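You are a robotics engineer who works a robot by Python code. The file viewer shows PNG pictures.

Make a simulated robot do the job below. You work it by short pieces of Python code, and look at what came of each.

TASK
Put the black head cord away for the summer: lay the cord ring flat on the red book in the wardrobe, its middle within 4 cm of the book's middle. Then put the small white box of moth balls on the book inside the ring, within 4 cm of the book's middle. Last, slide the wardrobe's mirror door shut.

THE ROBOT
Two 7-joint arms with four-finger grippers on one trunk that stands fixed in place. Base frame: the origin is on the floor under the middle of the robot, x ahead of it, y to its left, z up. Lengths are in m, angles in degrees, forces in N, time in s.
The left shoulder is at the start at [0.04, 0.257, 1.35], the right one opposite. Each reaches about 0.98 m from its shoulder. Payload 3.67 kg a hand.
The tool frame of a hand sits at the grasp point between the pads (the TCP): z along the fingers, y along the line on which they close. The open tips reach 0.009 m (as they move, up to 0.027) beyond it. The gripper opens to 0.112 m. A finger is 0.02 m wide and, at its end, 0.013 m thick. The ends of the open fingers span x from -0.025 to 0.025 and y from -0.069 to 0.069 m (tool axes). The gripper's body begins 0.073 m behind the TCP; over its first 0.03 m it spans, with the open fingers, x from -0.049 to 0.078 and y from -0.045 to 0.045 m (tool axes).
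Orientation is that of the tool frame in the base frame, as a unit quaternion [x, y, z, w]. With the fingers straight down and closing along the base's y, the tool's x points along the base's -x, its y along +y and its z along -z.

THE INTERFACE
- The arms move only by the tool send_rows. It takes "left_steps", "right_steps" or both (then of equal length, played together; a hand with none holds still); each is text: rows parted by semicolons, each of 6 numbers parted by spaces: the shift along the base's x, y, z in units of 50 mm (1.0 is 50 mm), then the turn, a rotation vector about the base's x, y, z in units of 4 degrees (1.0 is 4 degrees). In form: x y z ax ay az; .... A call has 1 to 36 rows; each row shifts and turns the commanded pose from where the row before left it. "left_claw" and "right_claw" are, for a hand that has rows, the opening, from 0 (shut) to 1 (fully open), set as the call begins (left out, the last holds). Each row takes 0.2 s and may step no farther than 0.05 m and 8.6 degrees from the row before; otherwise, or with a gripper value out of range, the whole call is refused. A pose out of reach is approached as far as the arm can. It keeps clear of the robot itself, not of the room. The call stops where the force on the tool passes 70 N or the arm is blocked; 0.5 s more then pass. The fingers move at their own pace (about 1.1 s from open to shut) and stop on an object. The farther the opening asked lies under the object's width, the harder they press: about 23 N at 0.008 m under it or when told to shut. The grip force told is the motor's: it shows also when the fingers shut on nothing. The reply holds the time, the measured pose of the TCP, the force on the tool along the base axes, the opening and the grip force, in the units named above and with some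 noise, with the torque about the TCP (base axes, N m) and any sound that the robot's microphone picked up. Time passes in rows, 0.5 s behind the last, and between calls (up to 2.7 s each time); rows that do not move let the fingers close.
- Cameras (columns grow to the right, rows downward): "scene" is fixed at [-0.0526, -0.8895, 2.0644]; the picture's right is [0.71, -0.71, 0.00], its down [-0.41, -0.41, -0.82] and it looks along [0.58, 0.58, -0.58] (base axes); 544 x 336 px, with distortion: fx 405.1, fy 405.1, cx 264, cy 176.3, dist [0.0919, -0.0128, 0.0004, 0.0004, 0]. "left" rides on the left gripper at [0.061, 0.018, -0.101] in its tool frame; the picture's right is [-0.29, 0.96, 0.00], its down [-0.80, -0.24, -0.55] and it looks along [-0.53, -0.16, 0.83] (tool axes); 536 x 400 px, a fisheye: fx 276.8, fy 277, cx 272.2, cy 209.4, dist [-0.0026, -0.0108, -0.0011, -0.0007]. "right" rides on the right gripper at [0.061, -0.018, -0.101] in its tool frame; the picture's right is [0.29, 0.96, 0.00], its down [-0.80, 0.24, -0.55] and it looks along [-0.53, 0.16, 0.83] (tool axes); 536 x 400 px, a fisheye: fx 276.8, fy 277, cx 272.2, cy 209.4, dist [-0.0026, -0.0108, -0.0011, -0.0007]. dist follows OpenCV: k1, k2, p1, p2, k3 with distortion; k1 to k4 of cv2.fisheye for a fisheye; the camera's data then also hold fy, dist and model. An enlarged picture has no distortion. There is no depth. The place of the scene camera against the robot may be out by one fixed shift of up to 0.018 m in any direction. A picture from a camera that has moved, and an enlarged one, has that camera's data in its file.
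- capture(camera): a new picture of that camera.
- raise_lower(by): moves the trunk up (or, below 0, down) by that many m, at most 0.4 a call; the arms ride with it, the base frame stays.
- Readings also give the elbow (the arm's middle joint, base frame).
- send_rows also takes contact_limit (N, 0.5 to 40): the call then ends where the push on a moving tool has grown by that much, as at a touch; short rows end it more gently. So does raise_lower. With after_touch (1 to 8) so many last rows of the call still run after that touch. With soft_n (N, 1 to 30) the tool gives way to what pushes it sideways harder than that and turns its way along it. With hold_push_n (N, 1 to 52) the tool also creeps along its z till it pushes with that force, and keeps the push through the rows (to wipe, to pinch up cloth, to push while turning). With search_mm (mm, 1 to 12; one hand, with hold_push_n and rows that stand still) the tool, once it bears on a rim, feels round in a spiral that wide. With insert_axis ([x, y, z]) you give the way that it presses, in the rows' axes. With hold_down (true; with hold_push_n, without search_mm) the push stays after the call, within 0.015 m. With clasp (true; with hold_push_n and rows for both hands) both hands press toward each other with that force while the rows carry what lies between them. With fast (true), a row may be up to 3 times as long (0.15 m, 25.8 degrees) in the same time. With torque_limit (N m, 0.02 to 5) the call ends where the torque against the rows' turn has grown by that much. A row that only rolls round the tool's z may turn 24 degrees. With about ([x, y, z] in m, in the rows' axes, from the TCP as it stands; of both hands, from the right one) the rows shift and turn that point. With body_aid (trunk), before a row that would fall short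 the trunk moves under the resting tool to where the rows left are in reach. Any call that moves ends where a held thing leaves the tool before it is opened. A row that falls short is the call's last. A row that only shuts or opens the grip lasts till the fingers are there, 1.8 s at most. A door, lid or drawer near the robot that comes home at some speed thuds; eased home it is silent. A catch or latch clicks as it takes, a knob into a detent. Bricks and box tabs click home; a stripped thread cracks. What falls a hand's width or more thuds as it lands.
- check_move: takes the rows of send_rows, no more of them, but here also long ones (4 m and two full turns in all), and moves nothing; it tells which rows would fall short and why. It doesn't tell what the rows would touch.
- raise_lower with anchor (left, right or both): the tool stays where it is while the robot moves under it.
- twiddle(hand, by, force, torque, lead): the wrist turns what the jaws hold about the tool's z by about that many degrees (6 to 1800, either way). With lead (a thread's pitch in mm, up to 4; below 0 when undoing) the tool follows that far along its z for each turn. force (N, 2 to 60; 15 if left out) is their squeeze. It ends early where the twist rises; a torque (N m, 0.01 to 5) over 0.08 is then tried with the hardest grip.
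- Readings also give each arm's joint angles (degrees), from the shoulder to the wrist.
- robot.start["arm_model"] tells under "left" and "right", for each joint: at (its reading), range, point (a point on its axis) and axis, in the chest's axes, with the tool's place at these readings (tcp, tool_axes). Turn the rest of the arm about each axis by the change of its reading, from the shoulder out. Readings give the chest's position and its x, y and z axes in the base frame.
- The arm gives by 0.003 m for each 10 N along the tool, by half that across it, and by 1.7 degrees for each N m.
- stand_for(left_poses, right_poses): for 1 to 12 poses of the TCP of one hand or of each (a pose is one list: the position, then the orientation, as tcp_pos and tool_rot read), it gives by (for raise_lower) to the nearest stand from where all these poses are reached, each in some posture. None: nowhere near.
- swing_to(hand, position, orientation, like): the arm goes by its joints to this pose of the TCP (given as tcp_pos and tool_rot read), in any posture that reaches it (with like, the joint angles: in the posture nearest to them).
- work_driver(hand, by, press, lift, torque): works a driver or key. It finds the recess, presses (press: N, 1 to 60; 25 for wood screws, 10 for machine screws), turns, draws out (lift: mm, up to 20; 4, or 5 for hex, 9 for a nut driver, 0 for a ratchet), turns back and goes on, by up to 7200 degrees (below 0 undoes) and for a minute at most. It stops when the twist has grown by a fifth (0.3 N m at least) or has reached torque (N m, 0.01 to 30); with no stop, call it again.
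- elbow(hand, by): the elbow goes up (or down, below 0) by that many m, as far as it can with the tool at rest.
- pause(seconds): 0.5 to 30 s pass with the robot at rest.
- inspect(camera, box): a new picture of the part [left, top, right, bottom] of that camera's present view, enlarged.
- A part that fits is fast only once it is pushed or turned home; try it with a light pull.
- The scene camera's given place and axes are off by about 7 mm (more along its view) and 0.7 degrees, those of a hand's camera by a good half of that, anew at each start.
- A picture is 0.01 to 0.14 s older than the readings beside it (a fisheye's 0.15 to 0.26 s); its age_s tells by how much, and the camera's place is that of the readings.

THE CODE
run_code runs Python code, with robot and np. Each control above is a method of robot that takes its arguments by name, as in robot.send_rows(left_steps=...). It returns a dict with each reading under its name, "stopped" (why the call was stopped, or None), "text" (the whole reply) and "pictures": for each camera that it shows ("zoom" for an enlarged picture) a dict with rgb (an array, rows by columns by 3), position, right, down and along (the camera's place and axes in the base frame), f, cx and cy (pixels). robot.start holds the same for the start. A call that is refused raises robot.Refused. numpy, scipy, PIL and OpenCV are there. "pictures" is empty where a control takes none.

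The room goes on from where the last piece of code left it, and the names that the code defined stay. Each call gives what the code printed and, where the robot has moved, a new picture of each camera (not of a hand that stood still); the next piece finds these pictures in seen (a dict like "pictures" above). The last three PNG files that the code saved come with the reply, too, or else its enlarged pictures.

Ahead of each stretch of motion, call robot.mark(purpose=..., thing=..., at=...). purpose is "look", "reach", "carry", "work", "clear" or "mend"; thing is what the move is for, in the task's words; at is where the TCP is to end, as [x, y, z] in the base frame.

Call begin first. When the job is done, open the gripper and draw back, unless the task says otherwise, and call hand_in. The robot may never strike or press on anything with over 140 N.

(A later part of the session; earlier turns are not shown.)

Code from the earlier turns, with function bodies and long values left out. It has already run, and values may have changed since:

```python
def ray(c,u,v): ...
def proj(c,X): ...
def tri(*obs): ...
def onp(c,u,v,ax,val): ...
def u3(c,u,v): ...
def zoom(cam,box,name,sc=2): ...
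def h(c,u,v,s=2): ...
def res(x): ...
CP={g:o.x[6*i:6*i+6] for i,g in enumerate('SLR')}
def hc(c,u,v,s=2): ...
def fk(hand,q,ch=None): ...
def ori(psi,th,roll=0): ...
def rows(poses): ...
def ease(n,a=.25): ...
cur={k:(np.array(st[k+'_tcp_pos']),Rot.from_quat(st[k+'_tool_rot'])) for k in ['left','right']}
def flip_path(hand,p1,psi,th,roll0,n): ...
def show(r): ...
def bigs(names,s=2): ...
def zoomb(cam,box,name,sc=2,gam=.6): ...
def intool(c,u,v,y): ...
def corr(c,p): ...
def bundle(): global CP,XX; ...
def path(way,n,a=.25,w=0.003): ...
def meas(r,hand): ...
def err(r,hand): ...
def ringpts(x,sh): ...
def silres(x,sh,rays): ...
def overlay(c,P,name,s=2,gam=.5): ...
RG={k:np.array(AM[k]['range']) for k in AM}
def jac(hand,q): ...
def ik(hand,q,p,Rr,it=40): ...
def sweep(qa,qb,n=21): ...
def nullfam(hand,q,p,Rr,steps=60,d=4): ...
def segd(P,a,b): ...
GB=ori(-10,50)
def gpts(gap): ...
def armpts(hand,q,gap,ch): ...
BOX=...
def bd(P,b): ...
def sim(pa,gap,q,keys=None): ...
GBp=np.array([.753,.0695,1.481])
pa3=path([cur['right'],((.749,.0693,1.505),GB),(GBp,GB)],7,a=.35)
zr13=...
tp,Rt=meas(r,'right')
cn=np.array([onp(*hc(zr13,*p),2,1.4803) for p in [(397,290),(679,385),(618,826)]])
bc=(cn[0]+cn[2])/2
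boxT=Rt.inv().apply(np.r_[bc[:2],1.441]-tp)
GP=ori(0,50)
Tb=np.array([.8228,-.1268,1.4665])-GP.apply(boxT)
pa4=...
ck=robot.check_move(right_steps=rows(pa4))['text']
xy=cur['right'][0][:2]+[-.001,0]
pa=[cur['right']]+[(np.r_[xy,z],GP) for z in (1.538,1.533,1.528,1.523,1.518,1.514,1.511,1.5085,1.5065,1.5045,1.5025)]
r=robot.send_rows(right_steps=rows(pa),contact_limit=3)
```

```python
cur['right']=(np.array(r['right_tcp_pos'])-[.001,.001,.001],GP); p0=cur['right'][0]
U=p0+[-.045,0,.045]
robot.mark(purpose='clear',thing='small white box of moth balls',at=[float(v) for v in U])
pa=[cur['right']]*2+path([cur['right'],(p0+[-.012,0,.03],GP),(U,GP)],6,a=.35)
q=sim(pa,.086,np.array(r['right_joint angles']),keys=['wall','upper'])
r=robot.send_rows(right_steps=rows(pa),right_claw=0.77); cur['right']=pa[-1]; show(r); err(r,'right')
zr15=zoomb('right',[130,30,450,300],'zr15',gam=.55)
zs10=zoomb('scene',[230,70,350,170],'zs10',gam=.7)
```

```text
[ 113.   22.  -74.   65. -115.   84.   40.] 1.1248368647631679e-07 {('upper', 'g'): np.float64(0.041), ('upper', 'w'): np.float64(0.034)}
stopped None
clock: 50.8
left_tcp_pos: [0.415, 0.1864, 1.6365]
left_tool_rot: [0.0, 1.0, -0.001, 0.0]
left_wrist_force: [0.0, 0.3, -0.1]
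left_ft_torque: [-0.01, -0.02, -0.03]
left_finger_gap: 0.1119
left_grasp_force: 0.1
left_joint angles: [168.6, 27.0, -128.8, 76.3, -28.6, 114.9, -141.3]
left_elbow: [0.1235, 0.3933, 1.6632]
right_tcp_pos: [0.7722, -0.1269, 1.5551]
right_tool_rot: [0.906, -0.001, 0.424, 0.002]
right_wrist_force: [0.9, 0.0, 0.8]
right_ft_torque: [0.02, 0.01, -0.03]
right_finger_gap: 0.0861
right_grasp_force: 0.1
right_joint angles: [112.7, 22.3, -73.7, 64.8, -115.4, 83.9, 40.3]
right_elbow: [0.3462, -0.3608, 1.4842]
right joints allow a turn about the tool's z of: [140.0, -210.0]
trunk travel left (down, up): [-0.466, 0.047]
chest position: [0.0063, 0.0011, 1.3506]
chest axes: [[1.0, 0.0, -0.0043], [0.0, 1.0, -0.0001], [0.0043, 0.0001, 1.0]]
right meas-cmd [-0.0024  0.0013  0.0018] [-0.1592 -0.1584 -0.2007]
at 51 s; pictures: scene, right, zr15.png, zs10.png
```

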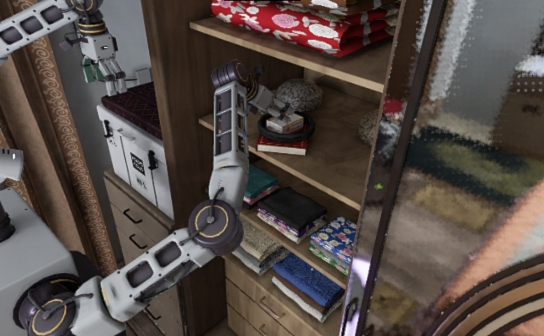

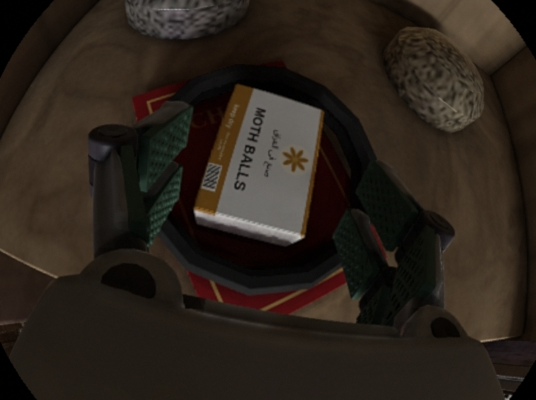

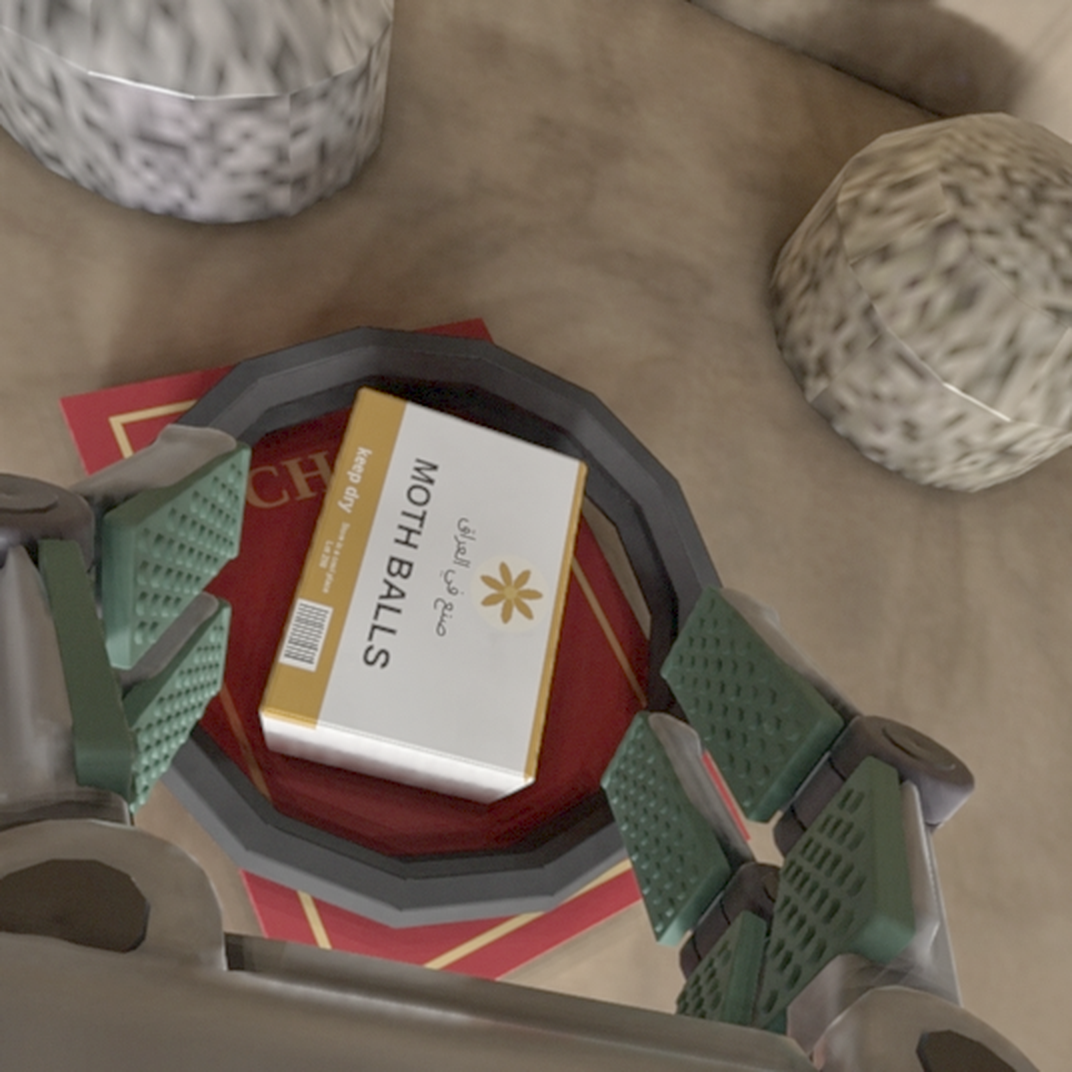

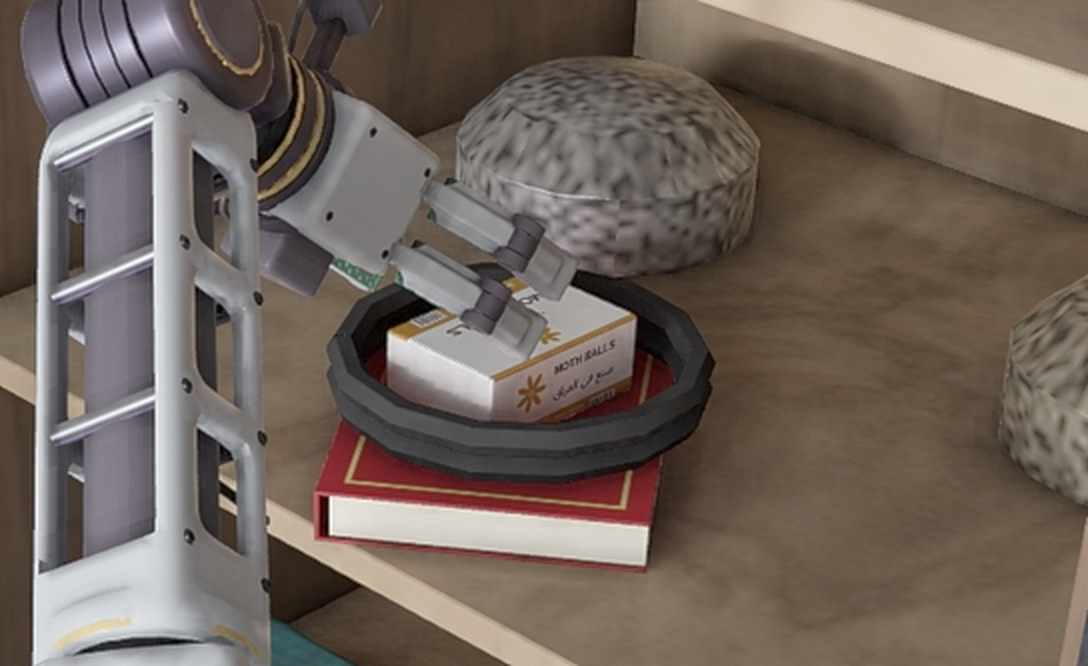

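```python
cn=np.array([onp(*hc(zr15,*p),2,1.5055) for p in [(362,388),(586,463),(535,780),(260,711)]]);print('box mid',cn.mean(0))
print('book far corners',onp(*hc(zr15,61,398),2,1.4665),onp(*hc(zr15,482,319),2,1.4665))
GD=ori(-8,90); PD=np.array([.50,-.553,1.125])
pd1=path([cur['right'],((.62,-.16,1.545),ori(0,56)),((.52,-.33,1.40),ori(-4,72)),(PD,GD)],22,a=.25)
pd2=path([pd1[-1],((.59,-.567,1.125),GD)],2)
pd3=path([pd2[-1],((.59,.13,1.125),ori(8,90))],12)
BOX['shelf2']=([.70,-.6,1.128],[1.3,.17,1.22])
q=np.array(r['right_joint angles'])
for pa,gap in [(pd1,.05),(pd2,.035),(pd3,.012)]:
    q=sim(pa,gap,q,keys=['wall','upper','shelf','shelf2','fdoor','lefthand']); print(fk('right',q)[2][3])
print(robot.check_move(right_steps=rows(pd1+pd2[1:]+pd3[1:]))['text'])
```

```text
box mid [ 0.823  -0.127   1.5055]
book far corners [ 0.868  -0.0011  1.4665] [ 0.9555 -0.1257  1.4665]
[ 140.  146. -147.  122. -164.    6.   29.] 9.40497558937128e-06 {('upper', 'g'): np.float64(0.041)}
[-0.121  -0.4652  1.1151]
[ 157.  142. -147.  111. -159.    9.   22.] 0.11270209832821598 {('fdoor', 'g'): np.float64(0.0)}
[-0.0386 -0.4862  1.0937]
[ 168.  147. -147.  144. -164.   45.   66.] 0.7014703083837737 {('fdoor', 'g'): np.float64(0.0)}
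[ 0.0067 -0.4624  1.0652]
right hand would fall short: row 12, 13, 14, 15, 16, 17, 18, 19, 20, 21, 23, 24, 25, 26, 27, 28, 29, 30, 31, 32, 33, 34, 35, 36 (row 12: joint 4 at its end (1 is at the shoulder); short by 0.01 m and 1.0 degrees; another posture of the arm reaches the last pose; with body_aid the robot looks for a place from which the rows are in reach)
at 51 s; pictures: scene
```

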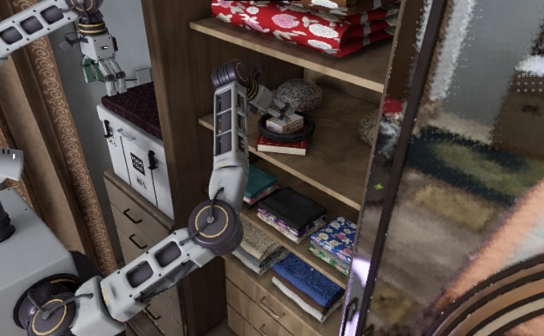

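```python
q_now=np.array(r['right_joint angles'])
def run(pa,q):
    Q=[];E=0
    for p,Rr in pa:
        q,e=ik('right',q,p-[.004,0,0],Rr);Q.append(q);E=max(E,e)
    return np.array(Q),E
opts={}
for nm,th,way in [
 ('a',90,[((.64,-.12,1.545),ori(0,52)),((.61,-.15,1.30),ori(0,62)),((.57,-.30,1.15),ori(-4,75))]),
 ('b',70,[((.64,-.12,1.545),ori(0,52)),((.61,-.15,1.30),ori(0,55)),((.57,-.30,1.15),ori(-4,60))]),
 ('c',70,[((.64,-.16,1.545),ori(0,52)),((.58,-.33,1.33),ori(-4,58))]),
 ('d',60,[((.64,-.16,1.545),ori(0,50)),((.58,-.33,1.33),ori(-4,54))]),
 ('e',90,[((.64,-.12,1.545),ori(0,56)),((.62,-.10,1.32),ori(0,80)),((.59,-.22,1.13),ori(-4,88))]),
 ('f',80,[((.64,-.12,1.545),ori(0,56)),((.62,-.12,1.32),ori(0,70)),((.59,-.25,1.13),ori(-4,78))]),
 ]:
    GD=ori(-8,th); PD=np.array([.52,-.553,1.125+.07*np.cos(np.radians(th))])
    pd1=path([cur['right']]+way+[(PD,GD)],24,a=.25)
    pd2=path([pd1[-1],((.59,-.567,1.125),GD)],2)
    pd3=path([pd2[-1],((.59,.13,1.125),ori(8,th))],10,a=.1)
    Q1,e1=run(pd1,q_now);Q2,e2=run(pd2,Q1[-1]);Q3,e3=run(pd3,Q2[-1]);opts[nm]=(pd1,pd2,pd3)
    print(nm,Q1[12].round(0),Q1[-1].round(0),Q3[-1].round(0),'J4max',Q1[:,3].max().round(0),round(max(e1,e2,e3),3))
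    print('    ',robot.check_move(right_steps=rows(pd1+pd2[1:]+pd3[1:]))['text'][:200])
```

```text
a [  89.   58.  -88.  132. -154.   76.   82.] [ 145.  146. -147.  120. -161.    7.   24.] [ 168.  147. -147.  144. -164.   45.   66.] J4max 141.0 0.702
     right hand would fall short: row 14, 15, 16, 17, 18, 19, 20, 21, 22, 23, 24, 25, 26, 27, 28, 29, 30, 31, 32, 33, 34, 35 (row 14: joint 3, 5 at its end (1 is at the shoulder); short by 0.026 m and 2.0 
b [  90.   57.  -85.  128. -141.   78.   77.] [ 114.  118. -127.  126. -160.   24.   57.] [ 111.   -4. -128.  104. -151.   74.  129.] J4max 136.0 0.292
     right hand would fall short: row 18, 27, 28, 29, 30, 31, 32, 33, 34, 35, 36 (row 18: joint 3, 5 at its end (1 is at the shoulder); short by 0.044 m and 3.0 degrees; another posture of the arm reaches 
c [  97.   72.  -73.  127. -122.   77.   59.] [ 109.  117. -123.  126. -164.   24.   63.] [ 111.   -4. -128.  104. -151.   74.  129.] J4max 136.0 0.292
     right hand would fall short: row 27, 28, 29, 30, 31, 32, 33, 34, 35, 36 (row 27: joint 3, 5 at its end (1 is at the shoulder); short by 0.02 m and 0.0 degrees; another posture of the arm reaches the l
d [  98.   70.  -72.  125. -118.   80.   57.] [  80.  111.  -94.  126. -143.   27.   57.] [  83.   11.  -99.  103. -160.   82.   95.] J4max 134.0 0.031
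     every row is in reach
e [ 133.   20. -147.  129. -164.   79.  143.] [ 145.  146. -147.  120. -161.    7.   24.] [ 168.  147. -147.  144. -164.   45.   66.] J4max 144.0 0.777
     right hand would fall short: row 12, 13, 14, 15, 16, 17, 18, 19, 20, 21, 22, 23, 24, 25, 26, 27, 28, 29, 30, 31, 32, 33, 34 (row 12: joint 3, 5 at its end (1 is at the shoulder); short by 0.02 m and 1
f [ 103.   51. -113.  130. -164.   76.  101.] [ 140.  138. -145.  124. -155.   20.   28.] [ 162.  147. -147.  144. -164.   51.   82.] J4max 139.0 0.952
     right hand would fall short: row 13, 14, 15, 16, 17, 18, 19, 20, 21, 22, 23, 24, 25, 26, 27, 28, 29, 30, 31, 32, 33 (row 13: joint 3, 5 at its end (1 is at the shoulder); short by 0.029 m and 1.0 degr
at 51 s; pictures: scene
```

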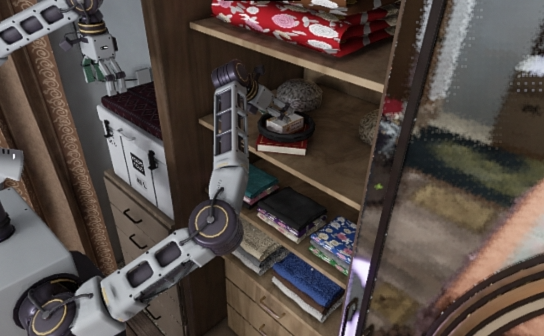

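```python
BOX['mdoor']=([.622,-1.3,.3],[.652,-.53,2.2])
for th,ps0,ps1,zg in [(60,-5,15,1.14),(52,-5,15,1.14),(52,0,20,1.14),(45,0,15,1.14),(56,0,15,1.15)]:
    GD=ori(ps0,th); PD=np.array([.525,-.56,zg+.05])
    pd1=path([cur['right'],((.65,-.17,1.55),ori(0,50)),((.575,-.36,1.39),ori(ps0/2,(50+th)/2)),(PD,GD)],22,a=.25)
    pd2=path([pd1[-1],((.584,-.567,zg),GD)],2)
    pd3=path([pd2[-1],((.584,.13,zg),ori(ps1,th))],12,a=.1)
    Q1,e1=run(pd1,q_now);Q2,e2=run(pd2,Q1[-1]);Q3,e3=run(pd3,Q2[-1]); QQ=np.vstack([Q1,Q2,Q3])
    print(th,ps0,ps1,Q1[-1].round(0),Q2[-1].round(0),Q3[-1].round(0),'\n   margins',np.minimum(QQ-RG['right'][:,0],RG['right'][:,1]-QQ).min(0).round(0),round(max(e1,e2,e3),3),'end elbow',fk('right',Q3[-1])[2][3])
    sim(pd1,.05,q_now,keys=['wall','upper','shelf','shelf2','fdoor','mdoor','lefthand'])
    print('    ',robot.check_move(right_steps=rows(pd1+pd2[1:]+pd3[1:]))['text'][:200])
```

```text
60 -5 15 [  83.  112.  -92.  124. -127.   27.   40.] [  84.  101.  -99.  114. -138.   23.   50.] [  84.   15.  -98.  107. -160.   76.   91.] 
   margins [58. 35. 43. 11.  1. 22. 81.] 0.0 end elbow [ 0.3847 -0.3165  1.3068]
[  83.  113.  -92.  124. -126.   27.   39.] 4.020013244510068e-08 {('upper', 'g'): np.float64(0.041), ('mdoor', 'g'): np.float64(0.048), ('fdoor', 'g'): np.float64(0.026)}
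     every row is in reach
52 -5 15 [  83.  110.  -88.  122. -114.   37.   30.] [  81.   99.  -92.  112. -120.   32.   35.] [  81.   15.  -92.  105. -151.   77.   83.] 
   margins [58. 37. 53. 13. 13. 21. 89.] 0.0 end elbow [ 0.3837 -0.3146  1.2969]
[  83.  110.  -88.  122. -113.   37.   29.] 4.08656859463008e-08 {('upper', 'g'): np.float64(0.041), ('mdoor', 'g'): np.float64(0.047), ('fdoor', 'g'): np.float64(0.025)}
     every row is in reach
52 0 20 [  83.  110.  -88.  120. -104.   34.   18.] [  81.   99.  -92.  110. -110.   29.   22.] [  81.   17.  -92.  106. -150.   73.   79.] 
   margins [58. 37. 54. 14. 14. 22. 93.] 0.0 end elbow [ 0.3808 -0.3286  1.2959]
[  83.  111.  -88.  120. -103.   34.   17.] 1.0472034084330062e-07 {('upper', 'g'): np.float64(0.041), ('mdoor', 'g'): np.float64(0.046), ('fdoor', 'g'): np.float64(0.023)}
     every row is in reach
45 0 15 [  84.  107.  -85.  118. -100.   44.   15.] [  81.   97.  -89.  108. -104.   38.   17.] [  82.   14.  -90.  102. -142.   78.   78.] 
   margins [58. 37. 57. 16. 22. 21. 94.] 0.0 end elbow [ 0.3851 -0.309   1.3006]
[ 84. 108. -85. 118. -99.  44.  15.] 5.094660371351978e-08 {('upper', 'g'): np.float64(0.041), ('mdoor', 'g'): np.float64(0.046), ('fdoor', 'g'): np.float64(0.023)}
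     every row is in reach
56 0 15 [  83.  112.  -88.  121. -107.   30.   20.] [  81.  101.  -93.  111. -114.   25.   26.] [  82.   15.  -94.  107. -155.   77.   85.] 
   margins [58. 35. 51. 12.  9. 22. 87.] 0.0 end elbow [ 0.3839 -0.317   1.3013]
[  83.  112.  -88.  121. -106.   30.   19.] 1.5914856010823542e-07 {('upper', 'g'): np.float64(0.041), ('mdoor', 'g'): np.float64(0.046), ('fdoor', 'g'): np.float64(0.023)}
     every row is in reach
at 51 s; pictures: scene
```

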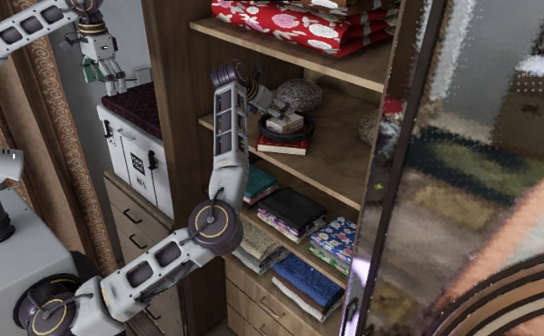

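```python
GD=ori(-4,55); PD=np.array([.52,-.558,1.185])
pd1=path([cur['right'],((.65,-.17,1.55),ori(0,50)),((.572,-.36,1.39),ori(-2,52.5)),(PD,GD)],26,a=.28)
sim(pd1,.05,q_now,keys=['wall','upper','shelf','shelf2','fdoor','mdoor','lefthand'])
ck=robot.check_move(right_steps=rows(pd1))['text'];print(ck)
assert 'every row' in ck
robot.mark(purpose='reach',thing='mirror door handle',at=[0.584,-0.567,1.14])
r=robot.send_rows(right_steps=rows(pd1),right_claw=0.32); cur['right']=pd1[-1]; show(r); err(r,'right')
zh1=zoomb('right',[170,20,400,250],'zh1',gam=.6)
zh2=zoomb('scene',[310,255,400,336],'zh2',gam=.7)
zs11=zoomb('scene',[230,85,350,175],'zs11',gam=.7)
```

```text
[  83.  112.  -90.  123. -116.   31.   30.] 2.0709621351144847e-08 {('upper', 'g'): np.float64(0.041), ('fdoor', 'g'): np.float64(0.03)}
every row is in reach
stopped None
clock: 56.9
left_tcp_pos: [0.4144, 0.1851, 1.6367]
left_tool_rot: [0.0, 1.0, 0.0, 0.0]
left_wrist_force: [0.0, 0.9, -0.3]
left_ft_torque: [-0.03, 0.01, 0.05]
left_finger_gap: 0.1119
left_grasp_force: 0.0
left_joint angles: [168.3, 27.0, -128.9, 76.0, -28.8, 114.9, -141.5]
left_elbow: [0.1226, 0.3934, 1.6566]
right_tcp_pos: [0.5192, -0.5581, 1.1858]
right_tool_rot: [0.886, -0.032, 0.462, 0.017]
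right_wrist_force: [0.0, 0.2, 0.1]
right_ft_torque: [-0.02, -0.03, 0.02]
right_finger_gap: 0.0361
right_grasp_force: 0.1
right_joint angles: [83.2, 111.8, -90.1, 123.9, -117.6, 31.8, 31.9]
right_elbow: [-0.0603, -0.5947, 1.3574]
right joints allow a turn about the tool's z of: [150.0, -270.0]
trunk travel left (down, up): [-0.466, 0.047]
chest position: [0.0034, -0.0008, 1.3498]
chest axes: [[1.0, 0.0, -0.0027], [0.0, 1.0, 0.0015], [0.0027, -0.0015, 1.0]]
right meas-cmd [-0.0008 -0.0001  0.0008] [-0.0375 -0.0778 -0.1535]
at 57 s; pictures: scene, right, zh1.png, zh2.png, zs11.png
```

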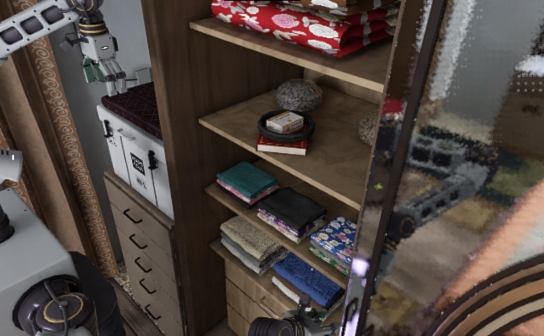

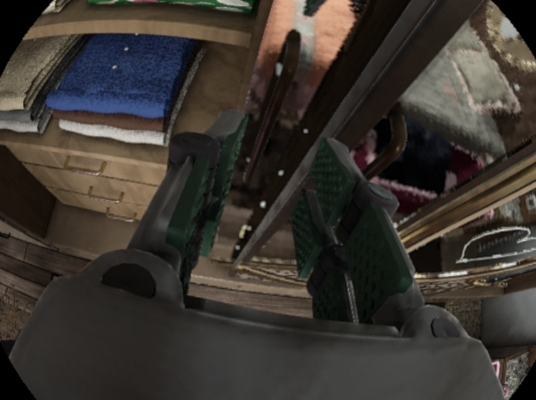

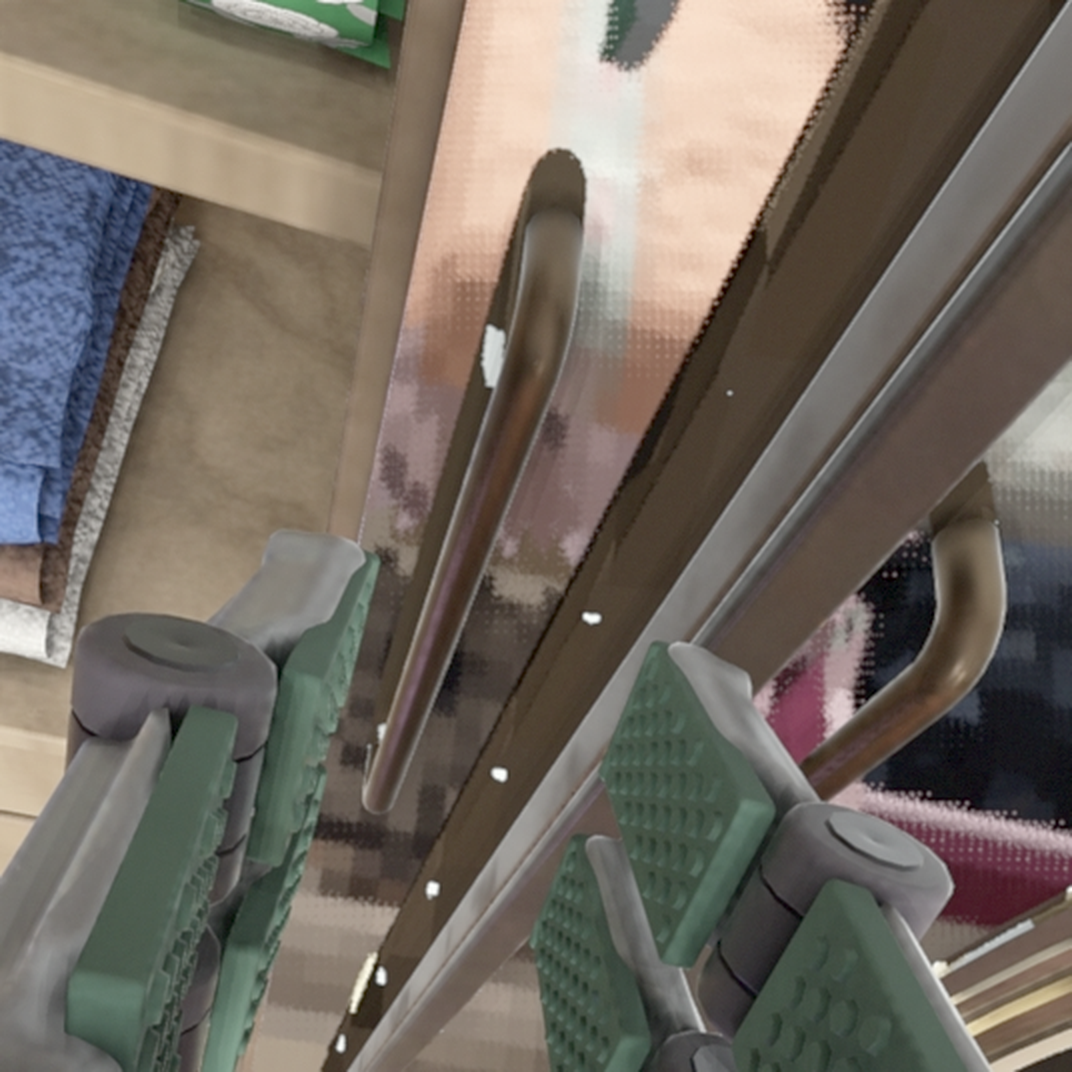

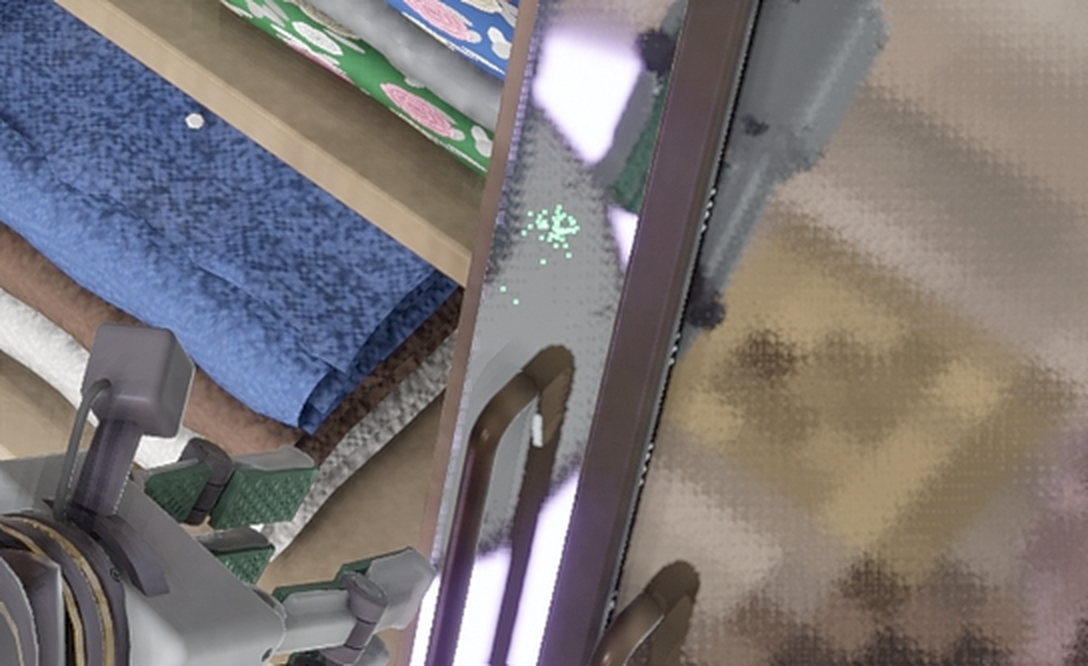

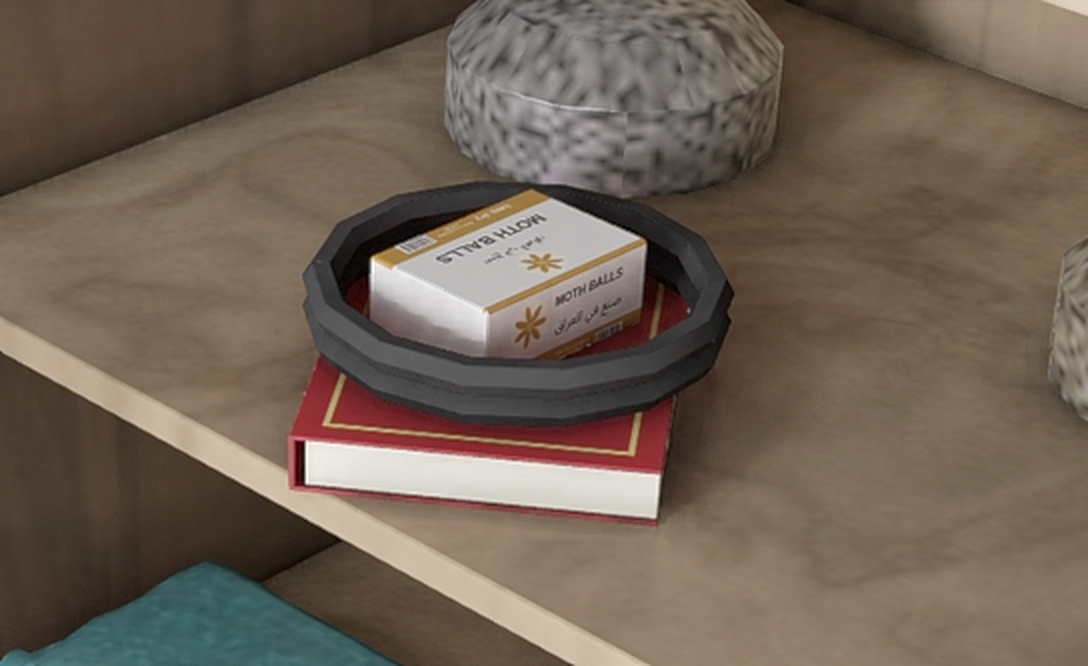

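```python
def vline(obs):
    A=[];b=[]
    for c,u,v in obs:
        o,d=ray(c,u,v); n=np.array([-d[1],d[0]]);n/=np.linalg.norm(n);A.append(n);b.append(n@o[:2])
    x=np.linalg.lstsq(np.array(A),np.array(b),rcond=None)[0];return x,np.array(A)@x-b
print('base',tri(hc(zh1,555,235),hc(zh2,527,385)))
print('bend',tri(hc(zh1,535,350),hc(zh2,483,435)))
print('bar',vline([hc(zh1,508,430),hc(zh1,455,590),hc(zh1,400,745),hc(zh2,466,510),hc(zh2,437,650)]))
print('bar bottom',onp(*hc(zh1,378,800),0,.60),'width',onp(*hc(zh1,458,500),0,.60),onp(*hc(zh1,507,517),0,.60))
print('front door corner',vline([hc(zh1,1060,150),hc(zh1,700,632),hc(zh2,688,5),hc(zh2,545,660)]))
print('front door side',[onp(*hc(zh1,*p),0,.612) for p in [(1055,20),(660,640)]],[onp(*hc(zh1,*p),0,.588) for p in [(1060,150),(700,632)]])
print('mirror door edge',vline([hc(zh1,405,20),hc(zh1,330,530),hc(zh2,520,5),hc(zh2,425,520)]))
print('other handle base',tri(hc(zh1,965,535),hc(zh2,648,605)))
tp,Rt=meas(r,'right')
print('finger tip check',tri(hc(zh1,655,645),hc(zh2,410,548)),tp+Rt.apply([.025,.018,.027]), proj(corr(zh2,CP['S']),tp+Rt.apply([.025,-.018,.027]))*2,proj(corr(zh1,CP['R']),tp+Rt.apply([.025,.018,.027]))*2)
```

```text
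base (array([ 0.6339, -0.5623,  1.1861]), [0.0002, 0.0002])
bend (array([ 0.6112, -0.5619,  1.1822]), [0.0008, 0.0008])
bar (array([ 0.61  , -0.5618]), array([-0.0004,  0.0002,  0.0003,  0.0002, -0.0002]))
bar bottom [ 0.6    -0.5596  1.0423] width [ 0.6    -0.5554  1.1598] [ 0.6    -0.5646  1.1587]
front door corner (array([ 0.5937, -0.6061]), array([-0.0003,  0.0003, -0.001 ,  0.001 ]))
front door side [array([ 0.612 , -0.6054,  1.2406]), array([ 0.612 , -0.6099,  1.1218])] [array([ 0.588 , -0.6026,  1.2404]), array([ 0.588 , -0.6032,  1.1556])]
mirror door edge (array([ 0.6375, -0.5334]), array([-0.0005,  0.0005, -0.0004,  0.0004]))
other handle base (array([ 0.5935, -0.6354,  1.1854]), [0.0008, 0.0008])
finger tip check (array([ 0.5489, -0.577 ,  1.1973]), [0.0001, 0.0001]) [ 0.5543 -0.5787  1.1909] [333.7417 478.1576] [647.3908 641.2432]
at 57 s; pictures: none, as the robot has not moved
```

```python
def intoolx(c,u,v,x):
    o,d=ray(c,u,v);o=Rt.inv().apply(o-tp);d=Rt.inv().apply(d);return o+d*(x-o[0])/d[0]
for nm,p in [('L knuckle outer',(73,690)),('L knuckle centre',(168,660)),('L tip outer',(272,537)),('L tip pad',(378,560)),('R knuckle outer',(952,885)),('R knuckle centre',(858,855)),('R tip outer',(750,685)),('R tip pad',(652,648))]:
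    print(nm,intoolx(*hc(zh1,*p),.025))
GD=ori(-4,57); HG=np.array([.593,-.5595,1.14])
pd2=path([cur['right'],((.558,-.558,1.157),GD)],4,a=.4)
pd2b=path([pd2[-1],(HG,GD)],8,a=.2)
r=robot.send_rows(right_steps=rows(pd2),right_claw=0.25); cur['right']=pd2[-1]
r=robot.send_rows(right_steps=rows(pd2b),contact_limit=4); cur['right']=pd2b[-1]; show(r); err(r,'right')
zh3=zoomb('right',[170,70,400,300],'zh3',gam=.6)
zh4=zoomb('scene',[310,255,400,336],'zh4',gam=.7)
```

```text
L knuckle outer [ 0.025  -0.0378 -0.0319]
L knuckle centre [ 0.025  -0.0333 -0.0217]
L tip outer [ 0.025  -0.0319  0.0232]
L tip pad [ 0.025  -0.0189  0.0271]
R knuckle outer [ 0.025   0.0403 -0.0237]
R knuckle centre [ 0.025   0.0308 -0.0228]
R tip outer [0.025  0.0314 0.0212]
R tip pad [0.025  0.0182 0.0247]
stopped None
clock: 60.3
left_tcp_pos: [0.4132, 0.1846, 1.6357]
left_tool_rot: [0.0, 1.0, 0.0, 0.0]
left_wrist_force: [-0.7, 0.4, -1.2]
left_ft_torque: [-0.01, 0.0, 0.02]
left_finger_gap: 0.1119
left_grasp_force: 0.1
left_joint angles: [168.4, 27.0, -128.9, 76.1, -28.8, 114.9, -141.5]
left_elbow: [0.123, 0.395, 1.6582]
right_tcp_pos: [0.5922, -0.5579, 1.1412]
right_tool_rot: [0.879, -0.031, 0.475, 0.017]
right_wrist_force: [0.5, 0.2, 0.8]
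right_ft_torque: [-0.02, 0.01, 0.01]
right_finger_gap: 0.0281
right_grasp_force: 0.0
right_joint angles: [81.9, 98.7, -94.7, 112.8, -129.8, 27.0, 43.1]
right_elbow: [0.0185, -0.6102, 1.3468]
right joints allow a turn about the tool's z of: [130.0, -220.0]
trunk travel left (down, up): [-0.466, 0.047]
chest position: [0.0039, -0.0017, 1.3514]
chest axes: [[1.0, 0.0, -0.0032], [0.0, 1.0, 0.0015], [0.0032, -0.0015, 1.0]]
right meas-cmd [-0.0008  0.0016  0.0012] [-0.009   0.2279 -0.0532]
at 60 s; pictures: scene, right, zh3.png, zh4.png
```

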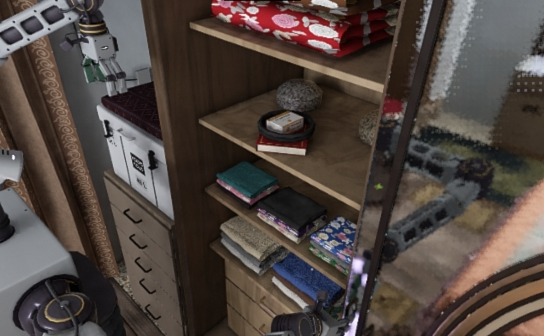

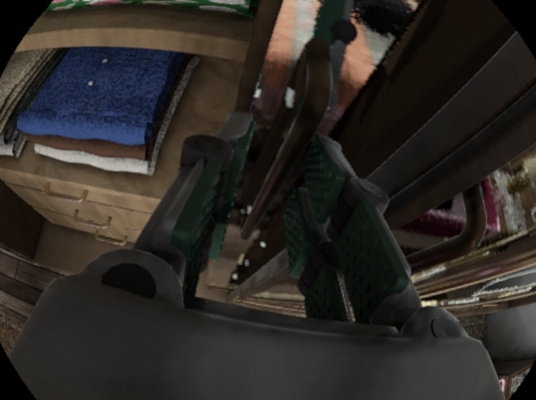

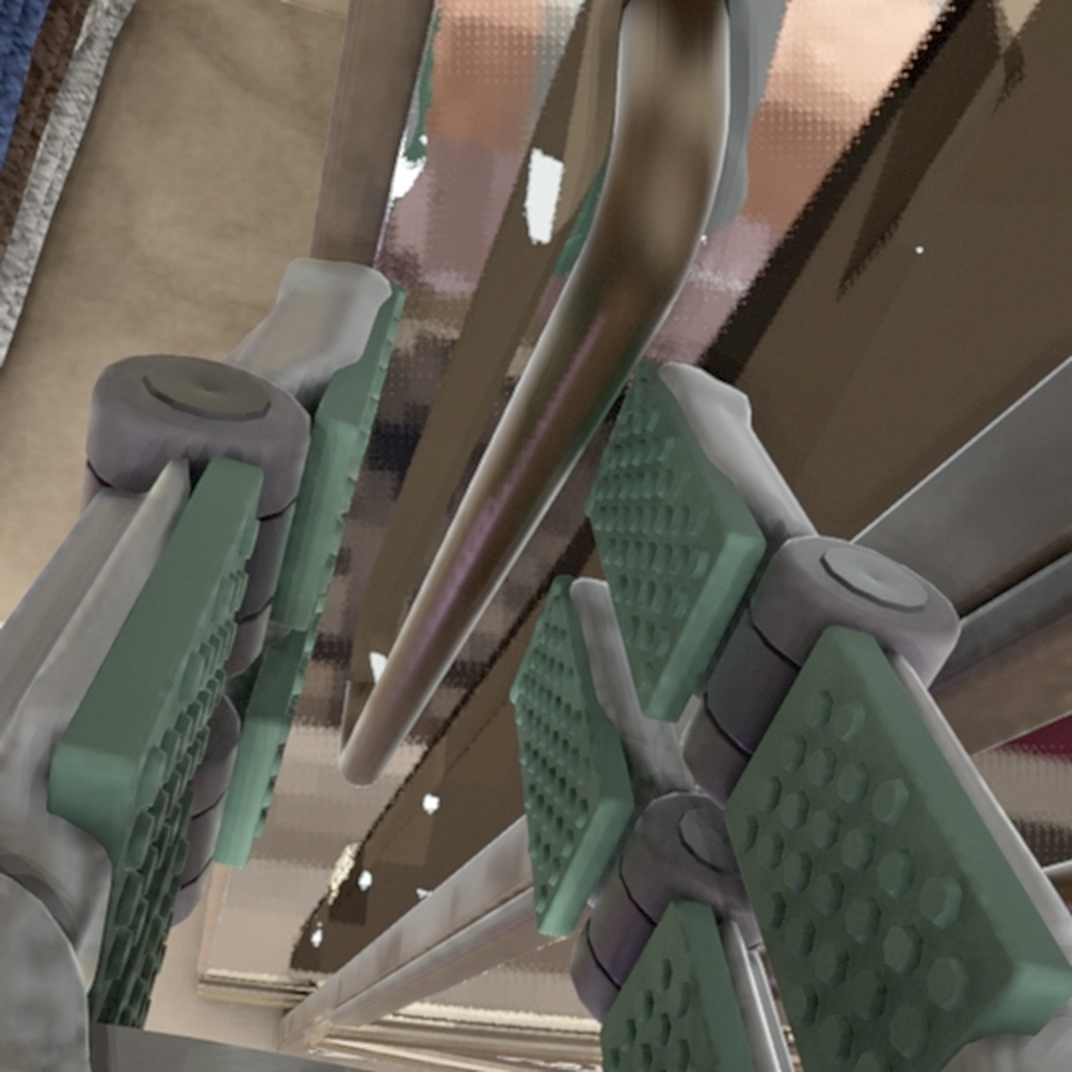

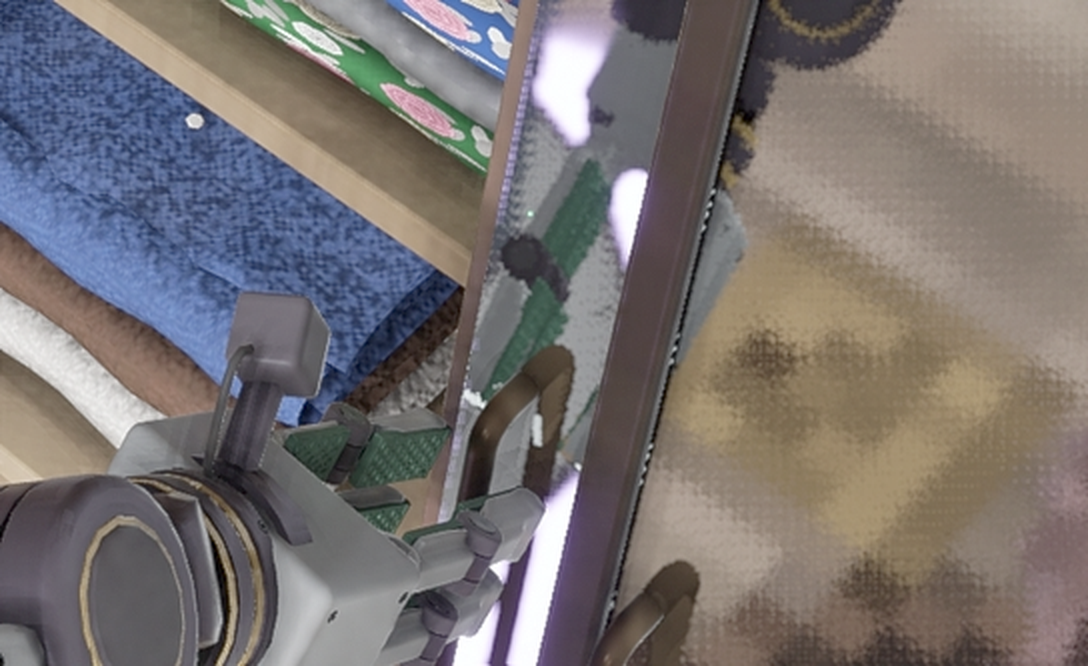

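```python
print('bend',tri(hc(zh1,535,350),hc(zh3,650,215)))
print('bar',vline([hc(zh1,508,430),hc(zh1,455,590),hc(zh1,400,745),hc(zh3,580,370),hc(zh3,478,560),hc(zh3,388,720),hc(zh2,466,510)]))
p1=cur['right'][0]+[.003,-.003,0]
pa=[cur['right'],((cur['right'][0]+p1)/2,GD),(p1,GD),(p1,GD)]
r=robot.send_rows(right_steps=rows(pa),right_claw=0.0); cur['right']=pa[-1]
print(r['stopped'],r['right_tcp_pos'],r['right_wrist_force'],r['right_finger_gap'],r['right_grasp_force']); err(r,'right')
tp,Rt=meas(r,'right'); barT=Rt.inv().apply(np.array([.611,tp[1]-.0012,1.15])-tp); bar0=cur['right'][0]+GD.apply(barT); print(barT,bar0)
def slide(y0,y1,ps0,ps1,n,a):
    out=[]
    for s in ease(n,a):
        Rr=ori(ps0+(ps1-ps0)*s,57); out.append((np.array([bar0[0],y0+(y1-y0)*s,bar0[2]])-Rr.apply(barT),Rr))
    return out
sl=slide(bar0[1],.10,-4,14,30,.25); sl2=slide(.10,.145,14,14,4,.01)
q=sim(sl+sl2[1:-1],.01,np.array(r['right_joint angles']),keys=['wall','lefthand'])
print(robot.check_move(right_steps=rows(sl+sl2[1:]))['text'])
zh3=zoomb('right',[170,70,400,300],'zh3',gam=.6)
```

```text
bend (array([ 0.6155, -0.5621,  1.1796]), [0.0001, 0.0001])
bar (array([ 0.6107, -0.5618]), array([-0.0003,  0.0004,  0.0004, -0.0002,  0.    , -0.0002, -0.0001]))
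None [0.5949, -0.5639, 1.1415] [-4.6, 0.1, 0.2] 0.0098 23.2
right meas-cmd [-0.0011 -0.0014  0.0015] [ 0.1092  0.4801 -0.2549]
[ 0.016  -0.      0.0088] [ 0.612  -0.5636  1.1486]
[  81.   14.  -94.  104. -157.   77.   86.] 2.3693985995443256e-07 {('wall', 'g'): np.float64(0.005)}
every row is in reach
at 61 s; pictures: scene, right, zh3.png
```

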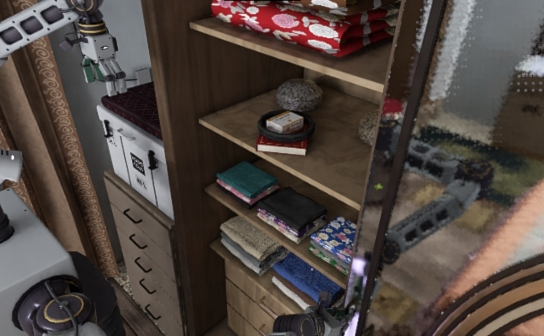

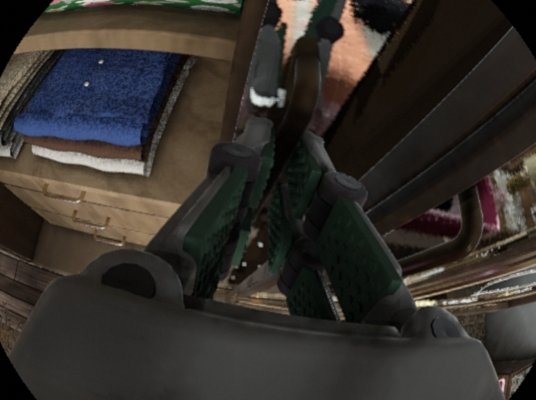

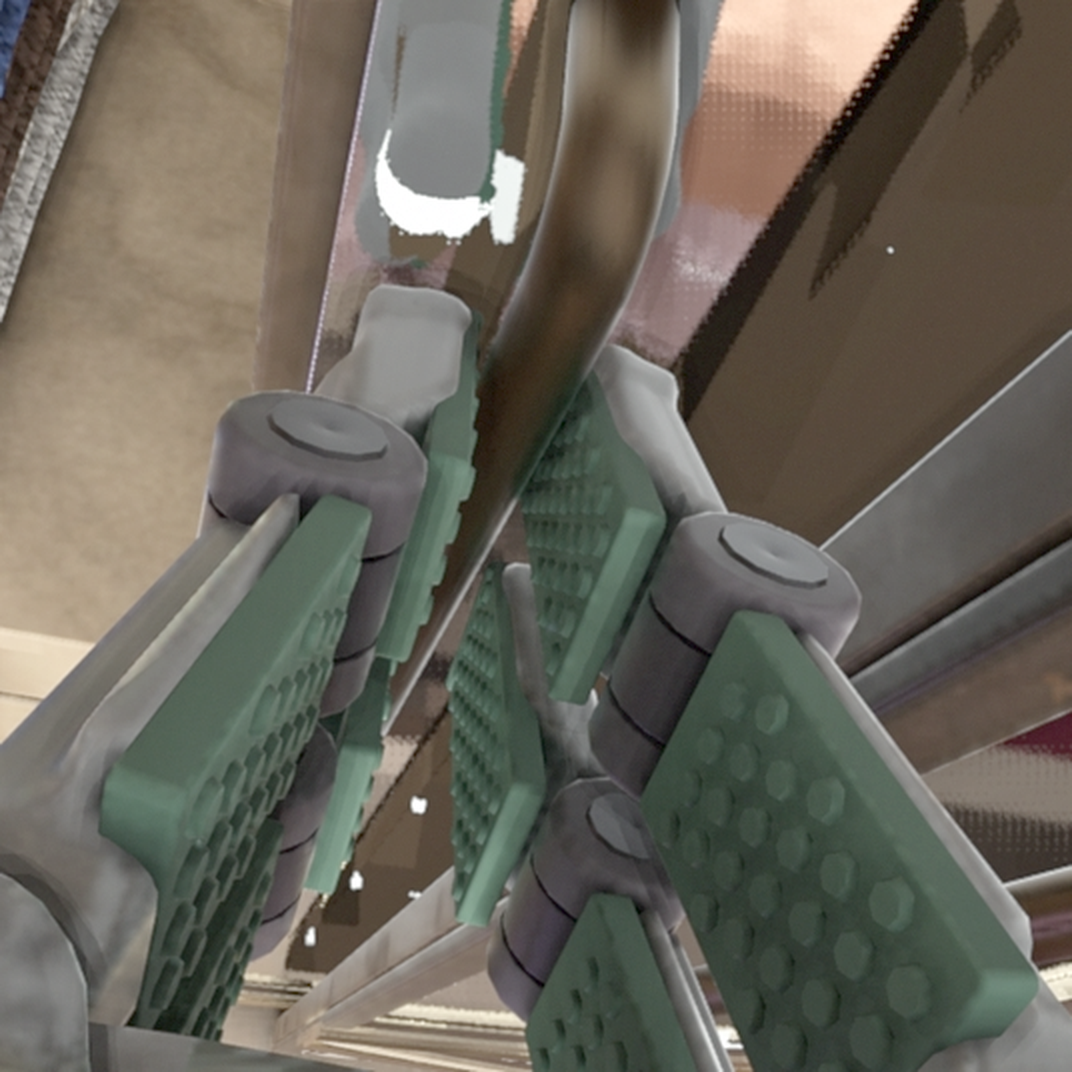

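```python
sl=slide(bar0[1],.10,-4,12,30,.25)
sl=[(p-[.0018*min(1,i/3),0,0],q) for i,(p,q) in enumerate(sl)]; sl[0]=cur['right']
robot.mark(purpose='work',thing='mirror door',at=[0.594,0.135,1.14])
r=robot.send_rows(right_steps=rows(sl)); cur['right']=sl[-1]; show(r); err(r,'right')
zh5=zoomb('right',[110,20,400,300],'zh5',gam=.55)
zh6=zoomb('scene',[140,130,260,220],'zh6',gam=.7)
```

```text
stopped None
clock: 67.6
left_tcp_pos: [0.4142, 0.1854, 1.6361]
left_tool_rot: [0.0, 1.0, 0.0, 0.0]
left_wrist_force: [0.8, 0.1, 0.6]
left_ft_torque: [0.02, -0.01, 0.01]
left_finger_gap: 0.1119
left_grasp_force: 0.0
left_joint angles: [168.6, 26.8, -128.9, 76.0, -28.6, 115.1, -141.4]
left_elbow: [0.1252, 0.3933, 1.6566]
right_tcp_pos: [0.5941, 0.0942, 1.141]
right_tool_rot: [0.875, 0.086, 0.474, -0.043]
right_wrist_force: [0.4, -8.2, -0.3]
right_ft_torque: [-0.01, -0.04, -0.16]
right_finger_gap: 0.0098
right_grasp_force: 22.7
right_joint angles: [82.4, 18.5, -94.9, 108.6, -156.5, 79.1, 87.9]
right_elbow: [0.3801, -0.3342, 1.2939]
right joints allow a turn about the tool's z of: [90.0, -220.0]
trunk travel left (down, up): [-0.466, 0.047]
chest position: [0.0051, -0.0007, 1.3491]
chest axes: [[1.0, 0.0, -0.0039], [0.0, 1.0, 0.0005], [0.0039, -0.0005, 1.0]]
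right meas-cmd [-0.0004 -0.0024  0.001 ] [-0.3815  0.0699 -0.9686]
at 68 s; pictures: scene, right, zh5.png, zh6.png
```

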